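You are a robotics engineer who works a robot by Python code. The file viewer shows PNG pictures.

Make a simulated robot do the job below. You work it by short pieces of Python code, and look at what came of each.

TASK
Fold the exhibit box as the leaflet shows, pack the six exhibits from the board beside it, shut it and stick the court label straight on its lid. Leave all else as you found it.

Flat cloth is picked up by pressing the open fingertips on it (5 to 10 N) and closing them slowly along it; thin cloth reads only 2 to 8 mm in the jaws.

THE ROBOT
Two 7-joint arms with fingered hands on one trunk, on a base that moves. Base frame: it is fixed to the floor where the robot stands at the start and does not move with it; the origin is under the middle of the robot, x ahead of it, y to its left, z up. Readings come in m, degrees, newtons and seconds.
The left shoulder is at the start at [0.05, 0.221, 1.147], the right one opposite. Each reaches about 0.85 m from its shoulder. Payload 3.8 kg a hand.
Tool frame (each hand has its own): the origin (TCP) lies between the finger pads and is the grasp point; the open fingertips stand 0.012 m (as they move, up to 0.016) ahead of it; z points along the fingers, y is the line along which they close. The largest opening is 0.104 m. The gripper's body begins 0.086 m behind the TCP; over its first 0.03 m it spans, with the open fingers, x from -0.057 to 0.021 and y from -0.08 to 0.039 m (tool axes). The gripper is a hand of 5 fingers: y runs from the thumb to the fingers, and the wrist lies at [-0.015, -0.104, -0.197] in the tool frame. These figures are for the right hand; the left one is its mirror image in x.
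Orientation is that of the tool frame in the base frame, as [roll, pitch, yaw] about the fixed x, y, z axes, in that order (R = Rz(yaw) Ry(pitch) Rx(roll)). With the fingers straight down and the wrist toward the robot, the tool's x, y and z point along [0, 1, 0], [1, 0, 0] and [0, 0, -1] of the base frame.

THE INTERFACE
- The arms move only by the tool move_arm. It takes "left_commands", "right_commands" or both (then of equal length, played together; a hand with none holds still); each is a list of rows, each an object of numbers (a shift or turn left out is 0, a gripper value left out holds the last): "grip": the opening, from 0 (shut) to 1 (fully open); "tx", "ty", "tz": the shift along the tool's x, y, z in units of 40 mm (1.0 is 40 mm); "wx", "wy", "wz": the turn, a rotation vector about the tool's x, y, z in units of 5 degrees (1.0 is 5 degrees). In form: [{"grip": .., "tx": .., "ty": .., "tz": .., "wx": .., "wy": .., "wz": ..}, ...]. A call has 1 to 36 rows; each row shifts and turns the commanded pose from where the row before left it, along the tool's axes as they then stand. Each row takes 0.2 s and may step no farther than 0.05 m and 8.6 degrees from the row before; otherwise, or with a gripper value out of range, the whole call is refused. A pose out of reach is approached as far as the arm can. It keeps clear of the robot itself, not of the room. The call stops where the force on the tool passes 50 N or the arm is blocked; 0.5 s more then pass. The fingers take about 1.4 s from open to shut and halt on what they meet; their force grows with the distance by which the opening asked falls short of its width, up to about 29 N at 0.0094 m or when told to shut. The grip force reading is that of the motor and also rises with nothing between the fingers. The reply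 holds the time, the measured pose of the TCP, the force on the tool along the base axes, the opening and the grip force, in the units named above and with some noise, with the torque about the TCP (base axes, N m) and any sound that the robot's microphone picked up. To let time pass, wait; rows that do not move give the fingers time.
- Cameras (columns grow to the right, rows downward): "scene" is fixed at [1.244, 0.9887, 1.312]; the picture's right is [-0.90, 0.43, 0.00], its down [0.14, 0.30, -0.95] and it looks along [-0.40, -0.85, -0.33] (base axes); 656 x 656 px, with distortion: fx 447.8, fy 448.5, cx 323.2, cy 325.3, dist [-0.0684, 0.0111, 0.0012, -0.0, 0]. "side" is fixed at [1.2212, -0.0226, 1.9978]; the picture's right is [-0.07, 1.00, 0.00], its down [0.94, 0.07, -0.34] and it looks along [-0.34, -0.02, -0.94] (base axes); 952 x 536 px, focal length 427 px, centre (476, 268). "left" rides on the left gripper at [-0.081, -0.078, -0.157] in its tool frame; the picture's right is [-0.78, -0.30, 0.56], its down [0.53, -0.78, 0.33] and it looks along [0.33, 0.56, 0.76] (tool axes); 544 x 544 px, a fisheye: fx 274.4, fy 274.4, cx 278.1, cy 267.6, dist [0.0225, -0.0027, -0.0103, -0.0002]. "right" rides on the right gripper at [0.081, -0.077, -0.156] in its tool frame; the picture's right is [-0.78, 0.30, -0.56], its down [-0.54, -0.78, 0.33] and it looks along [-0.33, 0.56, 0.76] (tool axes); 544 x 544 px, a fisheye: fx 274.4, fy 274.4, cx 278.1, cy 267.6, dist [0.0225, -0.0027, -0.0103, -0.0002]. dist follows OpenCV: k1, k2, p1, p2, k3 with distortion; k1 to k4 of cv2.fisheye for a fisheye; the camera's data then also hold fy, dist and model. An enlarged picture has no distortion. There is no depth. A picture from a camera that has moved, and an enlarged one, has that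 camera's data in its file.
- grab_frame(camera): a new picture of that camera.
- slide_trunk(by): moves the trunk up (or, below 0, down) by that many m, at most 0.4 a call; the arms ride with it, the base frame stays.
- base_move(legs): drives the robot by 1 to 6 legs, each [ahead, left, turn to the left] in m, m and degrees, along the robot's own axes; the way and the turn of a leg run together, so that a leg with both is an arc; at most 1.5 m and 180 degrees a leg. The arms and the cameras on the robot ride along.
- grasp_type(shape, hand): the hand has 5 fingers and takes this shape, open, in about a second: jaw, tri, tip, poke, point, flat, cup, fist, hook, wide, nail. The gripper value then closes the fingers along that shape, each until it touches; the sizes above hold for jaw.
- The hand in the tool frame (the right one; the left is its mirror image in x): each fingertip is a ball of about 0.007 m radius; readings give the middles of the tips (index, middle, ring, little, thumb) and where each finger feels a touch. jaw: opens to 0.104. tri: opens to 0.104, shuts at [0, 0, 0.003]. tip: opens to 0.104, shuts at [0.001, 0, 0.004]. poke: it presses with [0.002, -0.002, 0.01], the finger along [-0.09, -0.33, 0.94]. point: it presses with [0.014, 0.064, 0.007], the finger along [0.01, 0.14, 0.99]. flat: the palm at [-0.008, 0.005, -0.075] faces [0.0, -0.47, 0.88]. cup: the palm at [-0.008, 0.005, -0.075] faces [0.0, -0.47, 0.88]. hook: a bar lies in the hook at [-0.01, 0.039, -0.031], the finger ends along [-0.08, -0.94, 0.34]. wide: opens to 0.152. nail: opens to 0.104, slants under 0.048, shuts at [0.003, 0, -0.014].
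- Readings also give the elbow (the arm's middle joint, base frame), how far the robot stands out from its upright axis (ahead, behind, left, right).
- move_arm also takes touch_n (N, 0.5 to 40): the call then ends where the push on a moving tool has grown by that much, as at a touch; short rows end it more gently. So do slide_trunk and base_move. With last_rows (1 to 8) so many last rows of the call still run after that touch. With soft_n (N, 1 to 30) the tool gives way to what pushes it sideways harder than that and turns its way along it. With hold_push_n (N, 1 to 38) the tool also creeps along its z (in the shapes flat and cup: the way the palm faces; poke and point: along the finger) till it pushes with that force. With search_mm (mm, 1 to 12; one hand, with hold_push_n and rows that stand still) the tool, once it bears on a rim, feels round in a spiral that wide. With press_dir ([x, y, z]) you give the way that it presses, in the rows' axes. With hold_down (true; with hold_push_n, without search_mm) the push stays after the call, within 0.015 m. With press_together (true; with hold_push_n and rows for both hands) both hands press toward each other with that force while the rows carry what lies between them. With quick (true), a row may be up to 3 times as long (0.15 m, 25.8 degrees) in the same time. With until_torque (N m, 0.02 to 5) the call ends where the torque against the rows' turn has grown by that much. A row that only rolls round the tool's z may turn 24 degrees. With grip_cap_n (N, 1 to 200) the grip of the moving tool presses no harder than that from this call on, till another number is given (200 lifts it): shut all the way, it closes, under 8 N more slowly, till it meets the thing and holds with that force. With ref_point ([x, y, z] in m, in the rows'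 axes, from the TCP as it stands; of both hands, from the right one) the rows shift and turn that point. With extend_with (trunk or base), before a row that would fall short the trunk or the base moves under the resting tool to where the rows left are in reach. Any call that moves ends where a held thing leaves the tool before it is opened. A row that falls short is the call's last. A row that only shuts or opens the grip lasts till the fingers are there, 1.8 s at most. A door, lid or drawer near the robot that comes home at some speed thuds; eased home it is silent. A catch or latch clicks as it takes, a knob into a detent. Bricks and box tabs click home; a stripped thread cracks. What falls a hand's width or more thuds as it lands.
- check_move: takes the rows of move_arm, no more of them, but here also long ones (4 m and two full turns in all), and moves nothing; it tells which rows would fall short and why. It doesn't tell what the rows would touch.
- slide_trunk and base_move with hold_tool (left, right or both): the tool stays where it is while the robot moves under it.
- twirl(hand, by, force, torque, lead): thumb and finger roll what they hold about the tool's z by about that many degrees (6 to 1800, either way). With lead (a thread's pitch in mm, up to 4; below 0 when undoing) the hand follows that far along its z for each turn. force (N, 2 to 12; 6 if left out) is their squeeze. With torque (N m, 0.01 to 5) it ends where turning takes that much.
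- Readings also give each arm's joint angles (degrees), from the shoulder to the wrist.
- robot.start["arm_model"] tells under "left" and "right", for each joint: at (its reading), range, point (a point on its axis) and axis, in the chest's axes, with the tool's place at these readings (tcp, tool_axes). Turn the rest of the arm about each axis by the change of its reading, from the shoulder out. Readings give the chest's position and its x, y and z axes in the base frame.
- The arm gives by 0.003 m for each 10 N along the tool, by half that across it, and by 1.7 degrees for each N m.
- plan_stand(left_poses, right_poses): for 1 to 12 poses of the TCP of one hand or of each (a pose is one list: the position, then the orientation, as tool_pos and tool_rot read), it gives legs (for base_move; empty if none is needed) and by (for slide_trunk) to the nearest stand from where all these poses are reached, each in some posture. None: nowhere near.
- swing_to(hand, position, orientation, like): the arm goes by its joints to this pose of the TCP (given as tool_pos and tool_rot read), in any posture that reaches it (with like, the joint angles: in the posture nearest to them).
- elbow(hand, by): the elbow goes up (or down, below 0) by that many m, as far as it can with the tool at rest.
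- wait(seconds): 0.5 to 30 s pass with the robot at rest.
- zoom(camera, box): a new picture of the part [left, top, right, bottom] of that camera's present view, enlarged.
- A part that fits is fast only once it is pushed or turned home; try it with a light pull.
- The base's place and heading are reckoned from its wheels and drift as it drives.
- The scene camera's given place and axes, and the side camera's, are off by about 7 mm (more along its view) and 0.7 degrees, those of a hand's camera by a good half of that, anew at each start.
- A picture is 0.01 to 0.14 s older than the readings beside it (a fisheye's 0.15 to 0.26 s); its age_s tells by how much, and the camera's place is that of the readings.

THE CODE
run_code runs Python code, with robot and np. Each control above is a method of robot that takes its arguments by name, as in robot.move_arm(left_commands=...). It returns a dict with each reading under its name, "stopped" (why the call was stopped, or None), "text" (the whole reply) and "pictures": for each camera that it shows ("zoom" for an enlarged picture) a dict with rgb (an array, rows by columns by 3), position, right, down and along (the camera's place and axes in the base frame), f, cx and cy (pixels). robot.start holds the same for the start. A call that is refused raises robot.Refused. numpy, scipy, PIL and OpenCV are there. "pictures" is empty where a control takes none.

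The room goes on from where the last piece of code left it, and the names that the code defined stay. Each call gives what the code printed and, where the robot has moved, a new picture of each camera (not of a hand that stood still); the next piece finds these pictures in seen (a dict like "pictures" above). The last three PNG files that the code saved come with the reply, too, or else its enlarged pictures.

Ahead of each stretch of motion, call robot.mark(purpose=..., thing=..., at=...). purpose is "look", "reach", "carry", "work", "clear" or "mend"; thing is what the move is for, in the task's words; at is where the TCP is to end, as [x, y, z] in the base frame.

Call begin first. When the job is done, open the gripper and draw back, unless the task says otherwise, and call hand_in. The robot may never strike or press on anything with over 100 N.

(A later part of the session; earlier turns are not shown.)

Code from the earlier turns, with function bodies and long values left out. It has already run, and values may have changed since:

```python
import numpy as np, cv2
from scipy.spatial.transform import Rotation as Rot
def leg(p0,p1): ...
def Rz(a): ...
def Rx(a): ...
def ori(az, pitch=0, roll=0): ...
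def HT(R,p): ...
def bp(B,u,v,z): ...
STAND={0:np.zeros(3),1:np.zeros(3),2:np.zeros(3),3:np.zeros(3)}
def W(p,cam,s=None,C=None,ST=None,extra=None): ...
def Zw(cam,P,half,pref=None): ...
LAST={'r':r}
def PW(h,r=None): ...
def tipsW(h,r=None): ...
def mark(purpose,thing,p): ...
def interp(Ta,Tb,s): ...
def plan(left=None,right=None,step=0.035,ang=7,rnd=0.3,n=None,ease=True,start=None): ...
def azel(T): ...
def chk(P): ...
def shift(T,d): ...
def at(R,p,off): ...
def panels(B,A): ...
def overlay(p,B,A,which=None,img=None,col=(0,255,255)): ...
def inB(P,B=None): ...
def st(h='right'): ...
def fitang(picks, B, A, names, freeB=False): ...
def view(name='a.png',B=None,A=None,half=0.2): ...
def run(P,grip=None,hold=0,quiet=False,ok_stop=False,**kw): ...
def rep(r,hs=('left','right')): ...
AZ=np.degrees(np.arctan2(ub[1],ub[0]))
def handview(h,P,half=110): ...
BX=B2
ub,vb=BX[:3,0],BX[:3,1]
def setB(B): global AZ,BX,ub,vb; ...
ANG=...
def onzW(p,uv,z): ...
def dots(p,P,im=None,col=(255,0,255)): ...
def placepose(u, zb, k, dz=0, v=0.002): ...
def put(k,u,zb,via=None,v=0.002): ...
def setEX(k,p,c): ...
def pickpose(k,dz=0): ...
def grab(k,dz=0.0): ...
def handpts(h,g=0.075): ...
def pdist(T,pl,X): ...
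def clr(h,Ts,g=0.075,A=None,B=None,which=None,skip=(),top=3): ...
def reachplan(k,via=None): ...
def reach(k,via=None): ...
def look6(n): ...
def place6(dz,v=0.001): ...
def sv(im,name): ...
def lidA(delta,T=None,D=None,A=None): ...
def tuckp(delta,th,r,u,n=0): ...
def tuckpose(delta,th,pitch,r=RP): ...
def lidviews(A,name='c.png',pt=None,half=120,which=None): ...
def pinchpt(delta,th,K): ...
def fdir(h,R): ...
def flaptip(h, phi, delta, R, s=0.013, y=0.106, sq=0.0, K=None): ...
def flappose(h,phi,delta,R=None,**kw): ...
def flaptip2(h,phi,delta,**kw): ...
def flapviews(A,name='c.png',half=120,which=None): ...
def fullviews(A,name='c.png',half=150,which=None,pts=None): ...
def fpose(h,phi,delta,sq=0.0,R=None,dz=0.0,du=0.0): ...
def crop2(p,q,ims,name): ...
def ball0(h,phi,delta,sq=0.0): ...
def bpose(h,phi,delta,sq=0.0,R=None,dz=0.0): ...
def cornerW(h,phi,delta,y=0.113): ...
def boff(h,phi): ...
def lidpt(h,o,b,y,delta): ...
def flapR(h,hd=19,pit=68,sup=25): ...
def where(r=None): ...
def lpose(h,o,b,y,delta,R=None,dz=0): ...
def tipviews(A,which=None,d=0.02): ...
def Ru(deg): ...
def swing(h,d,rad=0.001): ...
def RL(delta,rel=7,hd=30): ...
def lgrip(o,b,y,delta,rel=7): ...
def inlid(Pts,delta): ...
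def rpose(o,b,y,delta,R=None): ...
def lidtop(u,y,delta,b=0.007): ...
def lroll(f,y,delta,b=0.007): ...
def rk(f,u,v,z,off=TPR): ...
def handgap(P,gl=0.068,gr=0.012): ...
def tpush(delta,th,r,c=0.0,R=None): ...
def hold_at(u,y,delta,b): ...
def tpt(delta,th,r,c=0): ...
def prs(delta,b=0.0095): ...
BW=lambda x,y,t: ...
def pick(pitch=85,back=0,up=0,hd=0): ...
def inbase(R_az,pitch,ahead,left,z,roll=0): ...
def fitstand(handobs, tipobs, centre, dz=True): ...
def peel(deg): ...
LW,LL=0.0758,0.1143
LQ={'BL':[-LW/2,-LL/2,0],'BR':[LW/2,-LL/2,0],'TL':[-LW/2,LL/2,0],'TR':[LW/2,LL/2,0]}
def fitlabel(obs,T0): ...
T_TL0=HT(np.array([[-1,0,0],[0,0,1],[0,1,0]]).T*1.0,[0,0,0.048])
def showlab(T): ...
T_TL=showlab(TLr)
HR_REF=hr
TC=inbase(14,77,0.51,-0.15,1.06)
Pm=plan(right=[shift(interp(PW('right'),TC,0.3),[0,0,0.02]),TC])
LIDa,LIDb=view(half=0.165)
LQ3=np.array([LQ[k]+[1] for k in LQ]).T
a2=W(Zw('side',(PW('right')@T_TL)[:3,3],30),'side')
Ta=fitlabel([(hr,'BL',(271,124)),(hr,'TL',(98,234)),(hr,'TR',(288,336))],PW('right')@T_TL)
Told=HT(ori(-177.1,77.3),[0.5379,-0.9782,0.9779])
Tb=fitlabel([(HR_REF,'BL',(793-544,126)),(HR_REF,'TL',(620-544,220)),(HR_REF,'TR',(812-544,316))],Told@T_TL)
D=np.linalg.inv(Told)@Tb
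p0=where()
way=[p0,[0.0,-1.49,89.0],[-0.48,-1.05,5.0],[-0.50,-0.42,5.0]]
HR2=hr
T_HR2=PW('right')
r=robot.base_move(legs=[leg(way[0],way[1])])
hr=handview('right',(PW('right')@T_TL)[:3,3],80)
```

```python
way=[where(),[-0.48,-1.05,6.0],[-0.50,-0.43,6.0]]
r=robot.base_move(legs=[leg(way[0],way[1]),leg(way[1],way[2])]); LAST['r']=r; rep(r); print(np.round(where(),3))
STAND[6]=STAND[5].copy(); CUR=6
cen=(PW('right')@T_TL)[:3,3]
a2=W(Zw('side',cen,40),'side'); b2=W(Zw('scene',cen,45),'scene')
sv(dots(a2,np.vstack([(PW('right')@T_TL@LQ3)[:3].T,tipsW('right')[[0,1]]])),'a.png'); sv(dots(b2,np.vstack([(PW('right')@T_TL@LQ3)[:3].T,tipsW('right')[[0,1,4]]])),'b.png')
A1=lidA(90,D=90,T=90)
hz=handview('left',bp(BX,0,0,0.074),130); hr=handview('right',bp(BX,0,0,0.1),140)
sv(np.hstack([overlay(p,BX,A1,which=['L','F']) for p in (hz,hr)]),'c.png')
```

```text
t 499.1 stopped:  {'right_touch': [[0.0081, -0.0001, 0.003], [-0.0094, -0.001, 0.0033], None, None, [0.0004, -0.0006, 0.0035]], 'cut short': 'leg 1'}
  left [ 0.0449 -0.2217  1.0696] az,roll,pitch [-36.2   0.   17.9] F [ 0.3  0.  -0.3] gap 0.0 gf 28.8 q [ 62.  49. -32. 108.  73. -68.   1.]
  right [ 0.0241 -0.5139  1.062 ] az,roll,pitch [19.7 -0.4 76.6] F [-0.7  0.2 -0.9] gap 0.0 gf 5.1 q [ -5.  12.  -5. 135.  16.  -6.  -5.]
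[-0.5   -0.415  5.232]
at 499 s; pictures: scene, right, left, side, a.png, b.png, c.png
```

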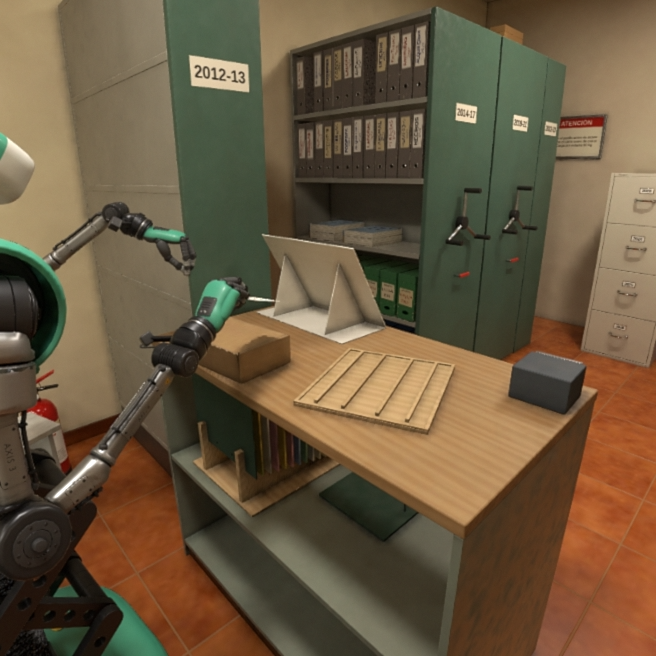

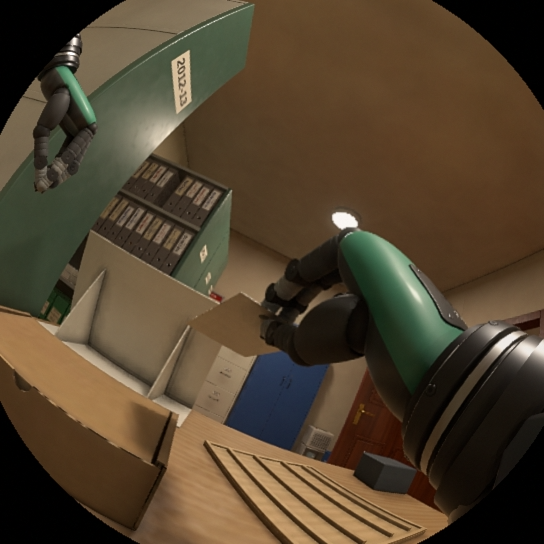

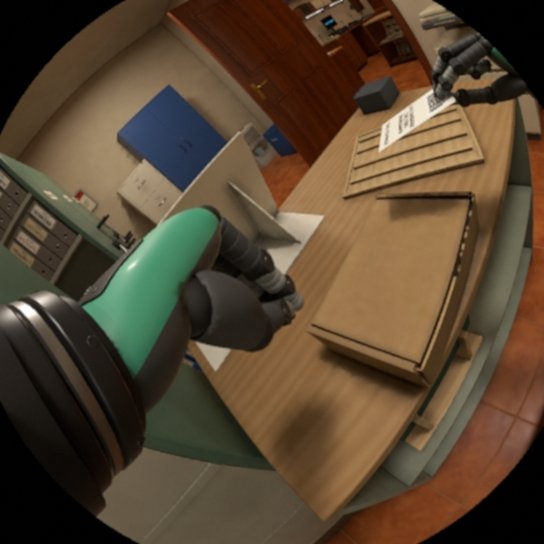

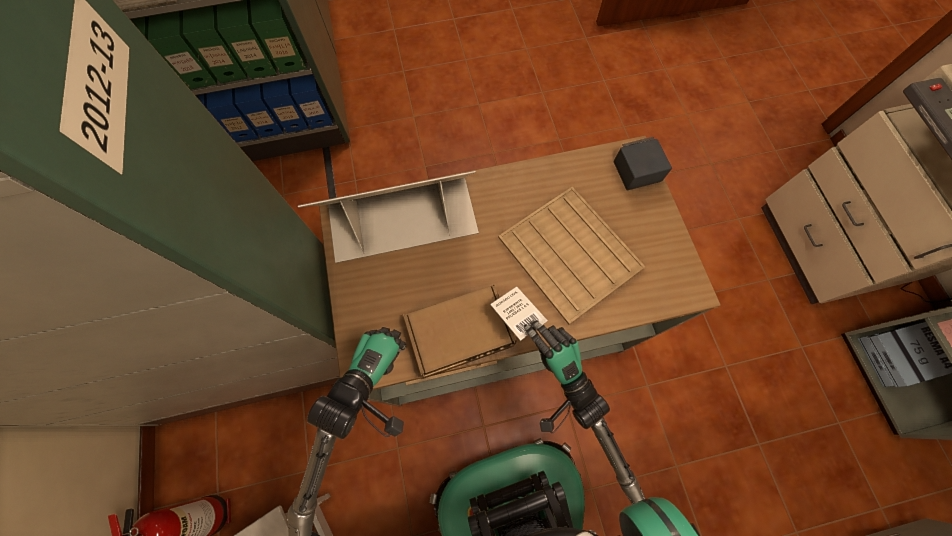

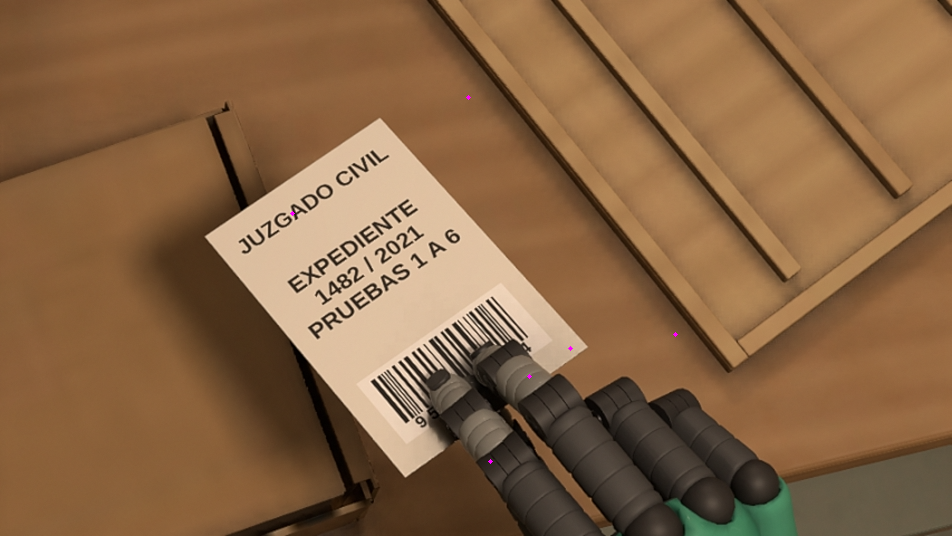

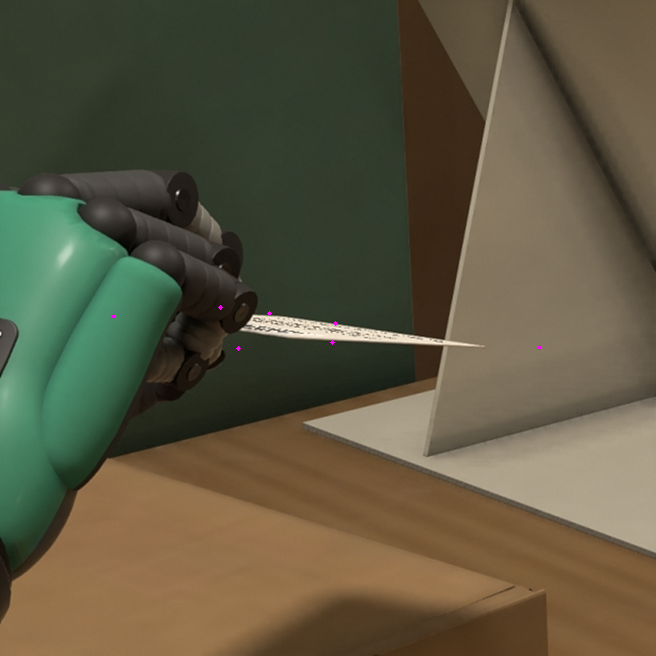

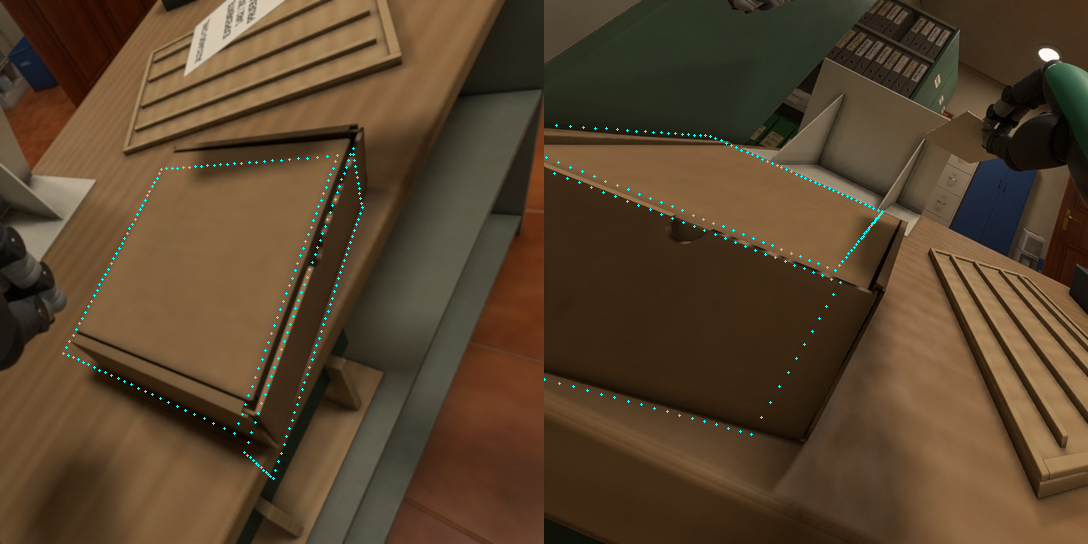

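```python
A1=lidA(91.5,D=90,T=90)
picks=[(LIDa,'L',(0.0,0.1135,-0.0015),(197,174)),(LIDa,'L',(0.0,-0.1135,-0.0015),(647,22)),(LIDa,'L',(0.1565,-0.1135,-0.0015),(760,325)),(LIDa,'L',(0.1565,0.1135,-0.0015),(292,490)),
(LIDa,'SR',(0.075,-0.0808,-0.0015),(169,173)),(LIDa,'SL',(0.075,0.0808,-0.0015),(665,9)),(LIDa,'SL',(0.075,-0.0808,-0.0015),(787,322)),(LIDa,'SR',(0.075,0.0808,-0.0015),(269,508)),
(LIDa,'F',(0.0728,-0.121),(280,511)),(LIDa,'F',(0.0728,0.121),(778,337)),
(LIDb,'L',(0.0,-0.1135,-0.0015),(626,253)),(LIDb,'F',(0.0728,0.121),(358,362)),(LIDb,'F',(0.0728,-0.121),(29,238)),(LIDb,'B',(0.125,-0.082,-0.002),(380,523))]
A2,B2=fitang(picks,BX,A1,['L','F','K'],freeB=True); print('delta',A2['K']+A2['L']-90)
setB(B2); ANG.update(A2); print(BX[:3,3],AZ)
LIDC=np.array([onzW(LIDa,uv,BX[2,3]+z) for uv,z in (((197,174),0.0755),((647,22),0.0755),((760,325),0.0715),((292,490),0.0715))]); print(np.round(inB(LIDC),4))
Pn=panels(BX,ANG); pp=lambda n,*x:(Pn[n][0]@np.r_[x,1])[:3]
ho=[(hz,pp('SR',0.075,-0.0808,-0.0015),(70,339)),(hz,pp('F',0.0728,-0.121,0),(256,413)),(hz,pp('F',0.0728,0.121,0),(362,131)),(hz,pp('B',-0.125,-0.082,-0.002),(277,447)),(hz,pp('L',0,-0.1135,-0.0015),(176,151)),
(hr,pp('B',0.125,-0.082,-0.002),(806-544,441)),(hr,pp('F',0.0728,0.121,0),(874-544,293)),(hr,pp('SL',0.075,0.0808,-0.0015),(906-544,221))]
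Tk=PW('right')@HT(T_TL0[:3,:3]@Rot.from_rotvec(np.radians([-3.2,0.3,0.5])).as_matrix(),[-0.002,-0.0035,0.0468]); Lk_={k:(Tk@np.r_[LQ[k],1])[:3] for k in LQ}
to=[(a2,Lk_['TL'],(205,237)),(a2,Lk_['TR'],(380,118)),(a2,Lk_['BR'],(587,347)),(a2,Lk_['BL'],(405,477)),(b2,Lk_['TR'],(486,346))]
print('hand only'); fitstand(ho,[],BX[:3,3]); print('label only'); fitstand([],to,BX[:3,3])
s6,dz6=fitstand(ho,to,BX[:3,3]); STAND[6]=s6; print(np.round(where(),3))
```

```text
{'L': 87.3, 'F': 86.8, 'K': 92.1} res mm [1.7 1.1 1.8 1.3 0.8 2.1 1.1 1.2 0.5 3.1 3.  1.7 2.  2.5] [ 0.14  1.67 -0.27]
delta 89.39480495235131
[ 0.08921964 -0.33430402  0.85120831] 6.119490521213625
[[-0.1124  0.0759  0.0755]
 [ 0.113   0.0763  0.0755]
 [ 0.1126 -0.0776  0.0715]
 [-0.1131 -0.0773  0.0715]]
hand only
shift mm [-3.7 24.3  0.6] yaw 0.24 res [2.6 0.4 3.7 2.6 4.1 4.5 1.9 1.9]
label only
shift mm [-3.  29.3 -2.3] yaw 1.52 res [0.5 0.3 0.3 0.3 1.2]
shift mm [-2.4 26.  -0.5] yaw 0.7 res [2.9 0.8 5.6 2.6 3.3 5.2 2.6 4.1 4.2 4.7 3.5 2.4 0.6]
[-0.501 -0.396  5.928]
at 499 s; pictures: none, as the robot has not moved
```

```python
T_TL=np.linalg.inv(PW('right'))@Tk
T_TL=HT(T_TL0[:3,:3]@Rot.from_rotvec(np.radians([-3.2,0.3,0.5])).as_matrix(),[-0.002,-0.0035,0.0468])
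UL=0.020; VFAR=0.0563; ZLID=0.0745
def labelpose(tilt,h,u=UL,v=VFAR,yaw=0):
    R=BX[:3,:3]@Rz(yaw)@Rx(-tilt); return at(R,bp(BX,u,v,ZLID+h),[0,LL/2,0])
TH_=labelpose(27,0.009)@np.linalg.inv(T_TL); print(azel(TH_),inB(TH_[:3,3]))
RLP=ori(AZ-58,12); LIX=np.array(LAST['r']['left_fingertips'][0])
LWAIT=at(RLP,bp(BX,-0.065,0.055,0.115),LIX)
Pm=plan(left=[shift(interp(PW('left'),LWAIT,0.6),[0,0,0.015]),LWAIT],right=[shift(interp(PW('right'),TH_,0.7),[0,0,0.025]),TH_],step=0.025)
chk(Pm); print(handgap(Pm,gl=0.015)); clr('right',Pm['right'][1],g=0.013,top=3)
print(np.round(inB(np.array([(T@T_TL@[0,LL/2,0,1])[:3] for T in Pm['right'][1]])),3))
LPIN=at(RLP,bp(BX,UL,VFAR-0.010,0.085),LIX); print(handgap({'left':(None,[LPIN]),'right':(None,[TH_])},gl=0.015))
mark('carry','court label',TH_)
r=run(Pm)
def labviews(half=0.115):
    c=bp(BX,0.01,0,0.085); a=W(Zw('side',c,427*half/1.15),'side'); b=W(Zw('scene',c,448*0.15/1.25),'scene'); return a,b
a2,b2=labviews(); hz=handview('left',bp(BX,0.02,0.01,0.09),110); hr=handview('right',bp(BX,0.02,0.02,0.085),80)
Lc=(PW('right')@T_TL@LQ3)[:3].T
sv(dots(a2,Lc),'a.png'); sv(dots(b2,Lc),'b.png'); sv(np.hstack([dots(p,Lc) for p in (hz,hr)]),'c.png')
```

```text
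[ 5.8 -0.5 66.2] [[ 0.01757959 -0.03601628  0.13151509]]
left: every row is in reach
left fingertips at the last pose, as now bent (base frame): [[0.92, -0.155, 0.967], [0.912, -0.17, 0.968], [0.898, -0.183, 0.971], [0.889, -0.195, 0.983], [0.918, -0.163, 0.971]]
right: every row is in reach
right fingertips at the last pose, as now bent (base frame): [[0.977, -0.058, 0.985], [0.971, -0.041, 0.985], [1.028, -0.006, 1.003], [1.03, 0.007, 1.004], [0.979, -0.048, 0.974]]
(0.1, 'itip', 'itip')
right clear: [(('tmid', 'L'), 0.031, 8), (('tmid', 'T'), 0.031, 8), (('tmid', 'F'), 0.034, 8)]
[[0.115 0.019 0.175]
 [0.1   0.026 0.166]
 [0.085 0.032 0.157]
 [0.07  0.038 0.146]
 [0.056 0.043 0.134]
 [0.043 0.048 0.12 ]
 [0.032 0.052 0.104]
 [0.024 0.055 0.091]
 [0.02  0.056 0.083]]
(0.03, 'cam', 'imcp')
t 502.6 stopped:  {'right_touch': [[0.0089, -0.0001, 0.0032], [-0.0082, -0.0007, 0.0023], None, None, [-0.0001, -0.0013, 0.0033]]}
  left [ 0.1411 -0.2554  0.9683] az,roll,pitch [-52.2   0.1  11.9] F [-0.3 -0.5  0.1] gap 0.0 gf 28.7 q [ 70.  25. -43.  70.  78. -67. -31.]
  right [ 0.0564 -0.356   0.9816] az,roll,pitch [ 5.6 -0.4 66.3] F [0.1 0.4 0.3] gap 0.0 gf 5.3 q [ 18.  12. -44. 114. -71. -48.  72.]
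at 503 s; pictures: scene, right, left, side, a.png, b.png, c.png
```

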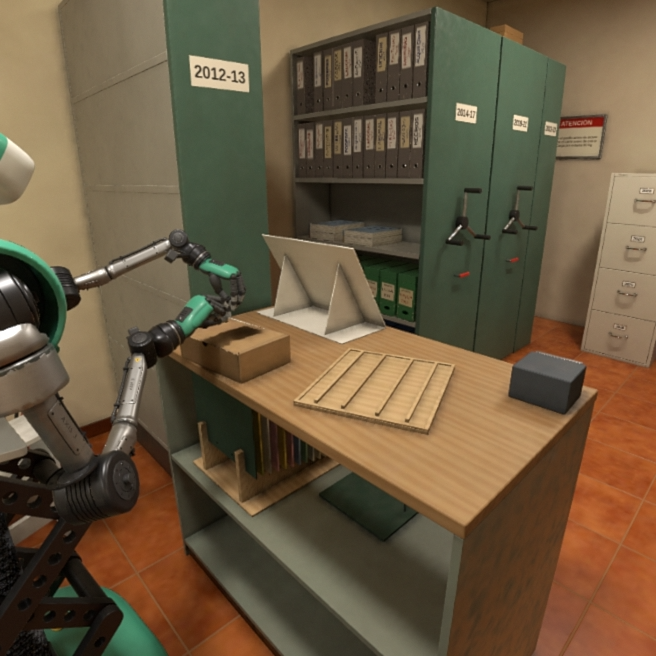

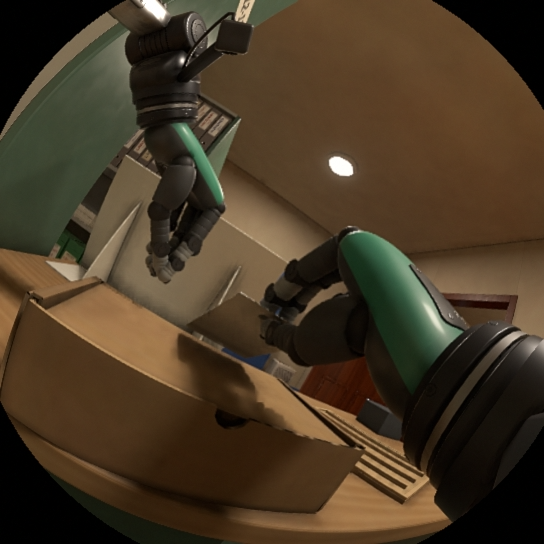

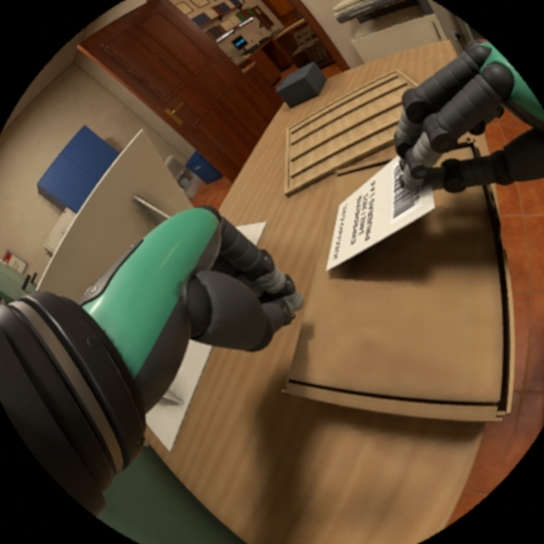

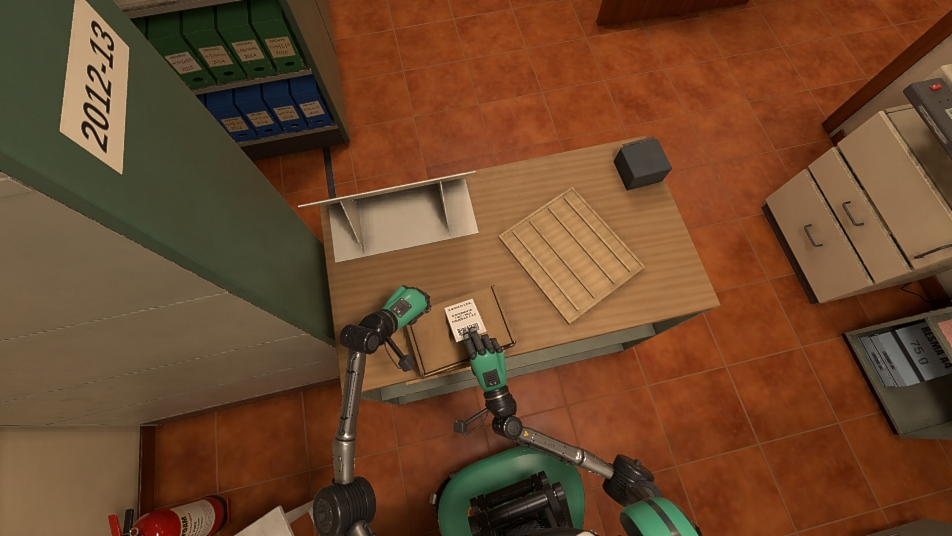

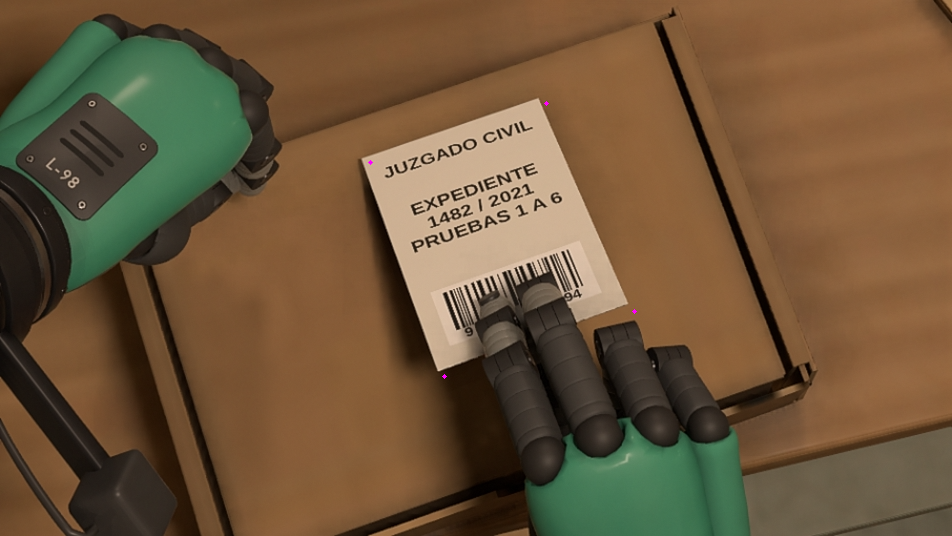

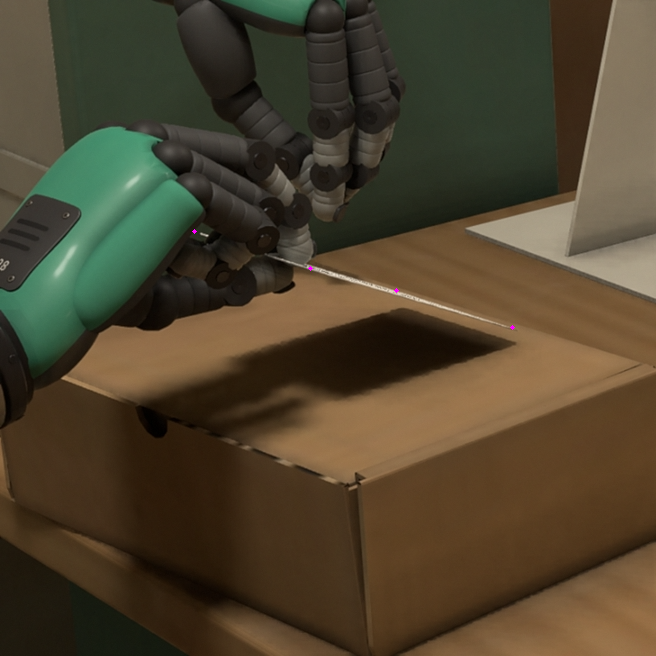

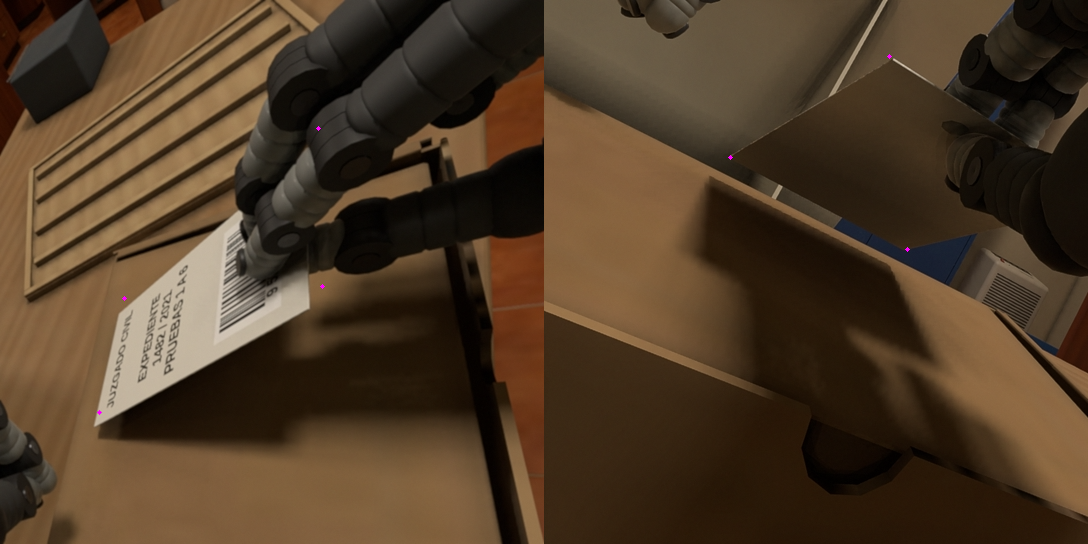

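```python
def subcorner(p,uv,win=5):
    g=cv2.cvtColor(p['rgb'],cv2.COLOR_RGB2GRAY); c=np.array([[uv]],np.float32)
    cv2.cornerSubPix(g,c,(win,win),(-1,-1),(3,40,0.001)); return c[0,0].astype(float)
def edgeline(p,u0,u1,w=6,n=40,sign=0):
    g=cv2.GaussianBlur(cv2.cvtColor(p['rgb'],cv2.COLOR_RGB2GRAY).astype(np.float32),(0,0),1.0)
    from scipy.ndimage import map_coordinates
    u0,u1=np.array(u0,float),np.array(u1,float); d=(u1-u0)/np.linalg.norm(u1-u0); nn=np.array([-d[1],d[0]]); out=[]; s=np.arange(-w,w+.01,0.25)
    for t in np.linspace(0.06,0.94,n):
        c=u0+t*(u1-u0); pts=c+s[:,None]*nn; v=map_coordinates(g,[pts[:,1],pts[:,0]],order=3); gr=np.gradient(v); gr=np.abs(gr) if sign==0 else gr*sign
        i=gr.argmax(); wv=np.clip(gr-0.6*gr[i],0,None); wv[np.abs(s-s[i])>2]=0; out.append(c+(wv@s/wv.sum())*nn)
    return np.array(out)
def lineB(p,pts,z):
    X=inB(np.array([onzW(p,u,BX[2,3]+zz) for u,zz in zip(pts,np.broadcast_to(z,len(pts)))]))[:,:2]
    for it in range(2):
        c=X.mean(0); _,_,V=np.linalg.svd(X-c); e=np.abs((X-c)@V[1]); X=X[e<max(3*np.median(e),1e-4)]
    d=V[0]; return np.round(c,4),round(float((np.degrees(np.arctan2(d[1],d[0]))+45)%90-45),2)
print('lid back',lineB(a2,edgeline(a2,(290,141),(650,25)),0.0755))
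print('lid right',lineB(a2,edgeline(a2,(656,24),(786,376),w=4),np.linspace(0.0755,0.0725,40)))
print('lid left',lineB(a2,edgeline(a2,(153,268),(233,534),w=4),np.linspace(0.0745,0.0727,40)))
cs={k:subcorner(a2,uv) for k,uv in {'TL':(362,158),'TR':(539,98),'BR':(628,304),'BL':(438,371)}.items()}; print(cs)
Tkin=PW('right')@T_TL
Tv=fitlabel([(a2,k,cs[k]) for k in cs]+[(b2,'TR',(515,328))],Tkin)
for nm_,T in (('kin',Tkin),('vis',Tv)):
    D=np.linalg.inv(BX)@T; print(nm_,'far edge',np.round((D@[0,LL/2,0,1])[:3],4),'yaw,tilt,roll',np.round(Rot.from_matrix(D[:3,:3]).as_euler('ZXY',degrees=True),2))
zf=inB((Tkin@[0,LL/2,0,1])[:3])[0][2]; zn=inB((Tkin@[0,-LL/2,0,1])[:3])[0][2]
print('far edge',lineB(a2,edgeline(a2,cs['TL'],cs['TR']),zf),'left',lineB(a2,edgeline(a2,cs['TL'],cs['BL']),zf+(zn-zf)*np.linspace(.055,.935,40)),'right',lineB(a2,edgeline(a2,cs['TR'],cs['BR']),zf+(zn-zf)*np.linspace(.055,.935,40)))
```

```text
lid back (array([0.0293, 0.0788]), -0.04)
lid right (array([ 0.1125, -0.0022]), -0.07)
lid left (array([-0.1133, -0.0083]), 0.03)
{'TL': array([360.60882568, 158.27073669]), 'TR': array([537.74719238,  97.60612488]), 'BR': array([627.66052246, 303.36422729]), 'BL': array([437.69104004, 371.21533203])}
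res [0.3 0.3 0.2 0.2 0.1]
kin far edge [0.0207 0.0575 0.0825] yaw,tilt,roll [ -0.12 -26.9    0.1 ]
vis far edge [0.018  0.0609 0.0805] yaw,tilt,roll [  0.59 -26.88   0.31]
far edge (array([0.0177, 0.0603]), 0.19) left (array([-0.0197,  0.008 ]), 0.57) right (array([0.0566, 0.0085]), 0.58)
at 503 s; pictures: none, as the robot has not moved
```

```python
Tr0=PW('right'); FE0=(Tr0@T_TL@[0,LL/2,0,1])[:3]; PIN_T=np.array([0,-0.0005,0.003])
Rc=Rz(-0.5); dcor=0.0021*ub-0.0029*vb
T1=HT(Rc@Tr0[:3,:3],FE0+Rc@(Tr0[:3,3]-FE0)+dcor+[0,0,-0.0025])
T2=shift(T1,[0,0,-0.0035]); FE2=FE0+dcor+[0,0,-0.006]
pin2=T2[:3,3]+T2[:3,:3]@PIN_T
def lower(dt,dp): return at(Ru(-dp)@T2[:3,:3],FE2+Ru(dt)@(pin2-FE2),PIN_T)
Rk=[interp(Tr0,T1,0.6),T1,T2,lower(2.5,1),lower(5.5,2),lower(8,3.2),lower(9.8,4),lower(10.5,4.3)]
print(np.round(inB(np.array([T[:3,3] for T in Rk])),4),azel(Rk[-1]))
clr('right',Rk,g=0.013,top=3)
KV=np.array([-0.0027,0.0034,-0.001])
LPIN=at(RLP,bp(BX,*(np.array([UL-0.004,0.0577-0.011,0.0755+0.0033+0.008+0.007])-KV)),LIX)
Pl=plan(left=[shift(interp(PW('left'),LPIN,0.7),[0,0,0.008]),LPIN],n=len(Rk))
PP={'left':Pl['left'],'right':(Tr0,Rk)}; print(handgap(PP,gl=0.015))
mark('carry','court label',Rk[-1])
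r=run(PP); st('left'); st('right')
a2,b2=labviews(); hz=handview('left',bp(BX,0.02,0.01,0.085),110); hr=handview('right',bp(BX,0.02,0.02,0.085),80)
tgt=np.array([bp(BX,UL+sx*LW/2,0.0577,0.0755) for sx in(-1,1)])
sv(dots(a2,tgt),'a.png'); sv(dots(b2,tgt),'b.png'); sv(np.hstack([p['rgb'] for p in (hz,hr)]),'c.png')
```

```text
[[ 0.0188 -0.0367  0.1289]
 [ 0.0193 -0.0378  0.1279]
 [ 0.0193 -0.0378  0.1244]
 [ 0.0193 -0.0397  0.1205]
 [ 0.0193 -0.0418  0.1157]
 [ 0.0193 -0.0433  0.1116]
 [ 0.0193 -0.0442  0.1086]
 [ 0.0193 -0.0446  0.1074]] [ 5.2 -0.5 62. ]
right clear: [(('ttip', 'L'), 0.014, 7), (('tmid', 'F'), 0.015, 7), (('tmid', 'T'), 0.015, 7)]
(0.051, 'cam', 'imcp')
t 505.5 stopped:  {'right_touch': [[0.0081, -0.001, 0.0052], [-0.0088, 0.0006, 0.0037], None, None, [-0.0002, -0.0005, 0.0023]]}
  left [ 0.137  -0.3412  0.9534] az,roll,pitch [-51.9  -0.1  12. ] F [-0.3 -0.6  0.2] gap 0.0 gf 29.2 q [ 70.  18. -48.  72.  70. -63. -22.]
  right [ 0.047  -0.3581  0.9587] az,roll,pitch [ 5.2 -0.5 61.9] F [-0.4  1.2 -0.2] gap 0.0 gf 5.2 q [ 16.  12. -44. 114. -68. -50.  69.]
   tips [[0.02, 0.0433, 0.0984], [0.0134, 0.0476, 0.1025]] [-0.0072, 0.0041, 0.0048] Fbox [ 0.6 -0.4  0.2] touch None
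   tips [[0.0115, -0.0385, 0.1092], [0.0188, -0.045, 0.1007]] [0.0078, 0.0044, 0.0044] Fbox [-1.3 -0.3 -0.2] touch [[0.0081, -0.001, 0.0052], [-0.0088, 0.0006, 0.0037], None, None, [-0.0002, -0.0005, 0.0023]]
at 505 s; pictures: scene, right, left, side, a.png, b.png, c.png
```

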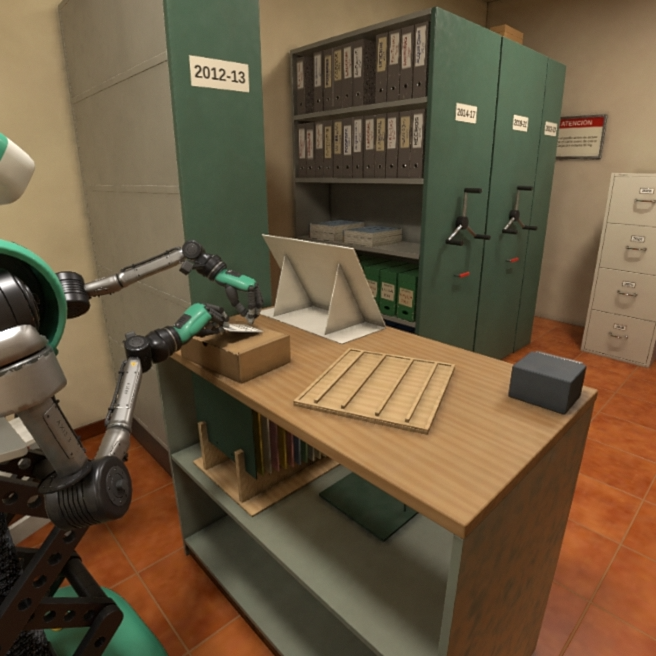

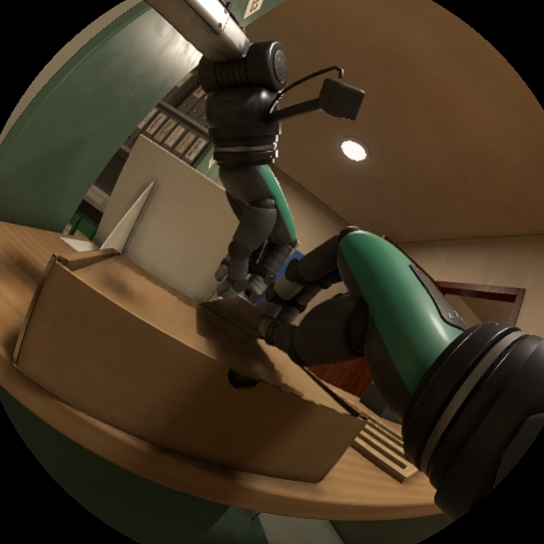

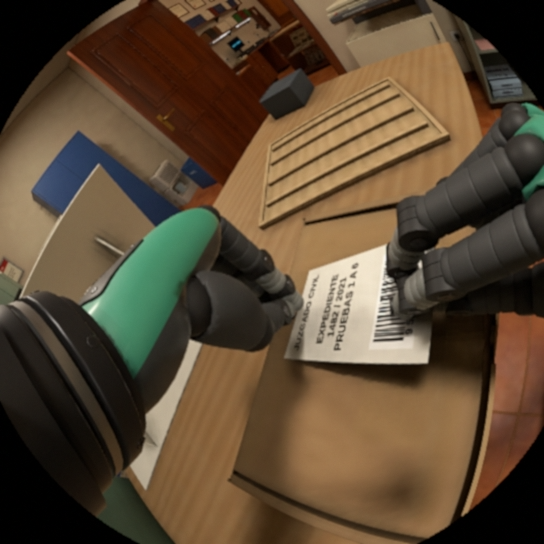

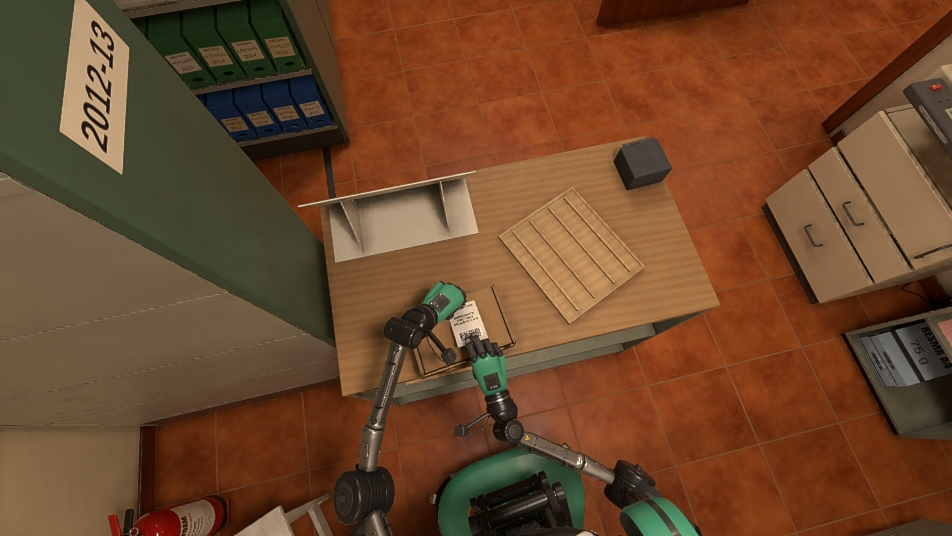

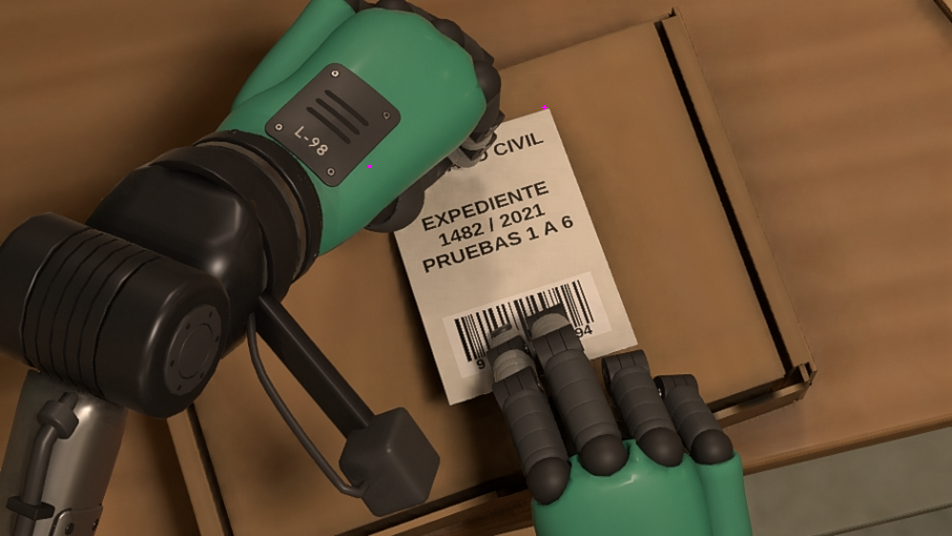

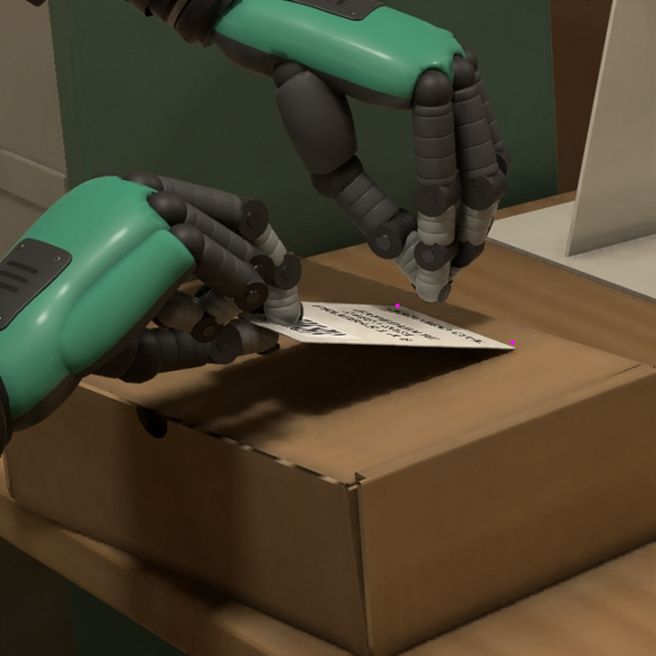

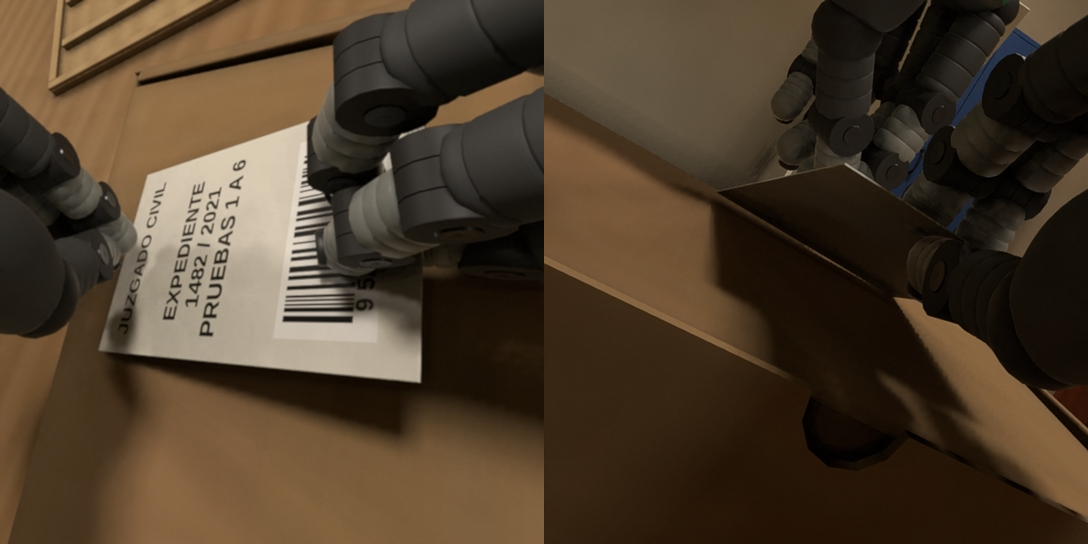

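```python
cs={k:subcorner(a2,uv) for k,uv in {'TR':(549,110),'BR':(638,346),'BL':(450,404)}.items()}
Tv=fitlabel([(a2,k,cs[k]) for k in cs]+[(b2,'TR',(515,348)),(b2,'BR',(306,343))],labelpose(16,0))
D=np.linalg.inv(BX)@Tv; print('far edge',np.round((D@[0,LL/2,0,1])[:3],4),'yaw,tilt,roll',np.round(Rot.from_matrix(D[:3,:3]).as_euler('ZXY',degrees=True),2))
Th=fitlabel([(hz,'TL',(100,351)),(hz,'TR',(147,174)),(hz,'BL',(421,383))],Tv)
print('left index in label frame (own camera)',np.round((tipsW('left')[[0,1,4]]-Th[:3,3])@Th[:3,:3],4))
print('left index in label frame (fixed cameras)',np.round((tipsW('left')[[0,1,4]]-Tv[:3,3])@Tv[:3,:3],4))
```

```text
res [0.6 1.3 0.5 0.4 2. ]
far edge [0.0215 0.0587 0.073 ] yaw,tilt,roll [ -0.74 -16.39   0.63]
res [0. 0. 0.]
left index in label frame (own camera) [[ 0.0015  0.0362  0.0173]
 [-0.0103  0.0469  0.0222]
 [-0.0052  0.039   0.0225]]
left index in label frame (fixed cameras) [[-0.0015  0.0352  0.02  ]
 [-0.0134  0.0459  0.0246]
 [-0.0082  0.0381  0.0251]]
at 505 s; pictures: none, as the robot has not moved
```

```python
zf,zn=0.0735,0.1058
print('right',lineB(a2,edgeline(a2,cs['TR'],cs['BR']),zf+(zn-zf)*np.linspace(.055,.935,40)))
u0=np.array([395.,236.]); f0=inB(onzW(a2,u0,BX[2,3]+0.083))[0][1]; f0=(0.0587-f0)/0.1096
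print('left',f0,lineB(a2,edgeline(a2,u0,cs['BL']),zf+(zn-zf)*(f0+(1-f0)*np.linspace(.06,.94,40))))
print('lid back',lineB(a2,edgeline(a2,(505,71),(650,25)),0.0755),'lid right',lineB(a2,edgeline(a2,(656,24),(786,376),w=4),np.linspace(0.0755,0.0725,40)))
```

```text
right (array([0.0588, 0.0011]), -0.86)
left 0.30823849840802836 (array([-0.0179, -0.0133]), -0.91)
lid back (array([0.0761, 0.0787]), -0.47) lid right (array([ 0.1125, -0.0022]), -0.06)
at 505 s; pictures: none, as the robot has not moved
```

```python
Tr0=PW('right'); FE=bp(BX,0.0215,0.056,0.074); Rc=Rz(0.85)
T1=HT(Rc@Tr0[:3,:3],FE+Rc@(Tr0[:3,3]-FE))
Tl0=PW('left'); L1=shift(Tl0,0.007*vb+[0,0,-0.008])
mark('work','court label',shift(L1,[0,0,-0.005]))
r=run({'left':(Tl0,[interp(Tl0,L1,0.6),L1]),'right':(Tr0,[interp(Tr0,T1,0.6),T1])})
a2,b2=labviews()
cs={k:subcorner(a2,uv) for k,uv in {'TR':(549,109),'BR':(641,344),'BL':(453,404)}.items()}; print(cs)
print('right',lineB(a2,edgeline(a2,cs['TR'],cs['BR']),zf+(zn-zf)*np.linspace(.055,.935,40)))
sv(dots(a2,tgt),'a.png'); sv(b2['rgb'],'b.png'); st('left')
```

```text
t 506.4 stopped:  {'right_touch': [[0.0077, 0.0007, 0.0048], [-0.008, -0.0002, 0.0041], None, None, [-0.0003, -0.0002, 0.0021]]}
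  left [ 0.1419 -0.3401  0.9439] az,roll,pitch [-51.5  -0.1  11.9] F [-0.4 -0.  -0.2] gap 0.0 gf 29.0 q [ 70.  17. -48.  69.  70. -62. -24.]
  right [ 0.0484 -0.3595  0.9571] az,roll,pitch [ 5.8 -0.6 61.9] F [ 0.2 -0.9  0.6] gap 0.0 gf 4.7 q [ 16.  13. -43. 115. -68. -49.  69.]
{'TR': array([551.33508301, 107.36885071]), 'BR': array([644.37207031, 343.24111938]), 'BL': array([457.22406006, 405.65936279])}
right (array([0.0607, 0.0011]), -0.05)
   tips [[0.0195, 0.0484, 0.0889], [0.0128, 0.0527, 0.093]] [-0.0072, 0.0041, 0.0048] Fbox [-0.  -0.4 -0.2] touch None
at 506 s; pictures: scene, left, side, a.png, b.png
```

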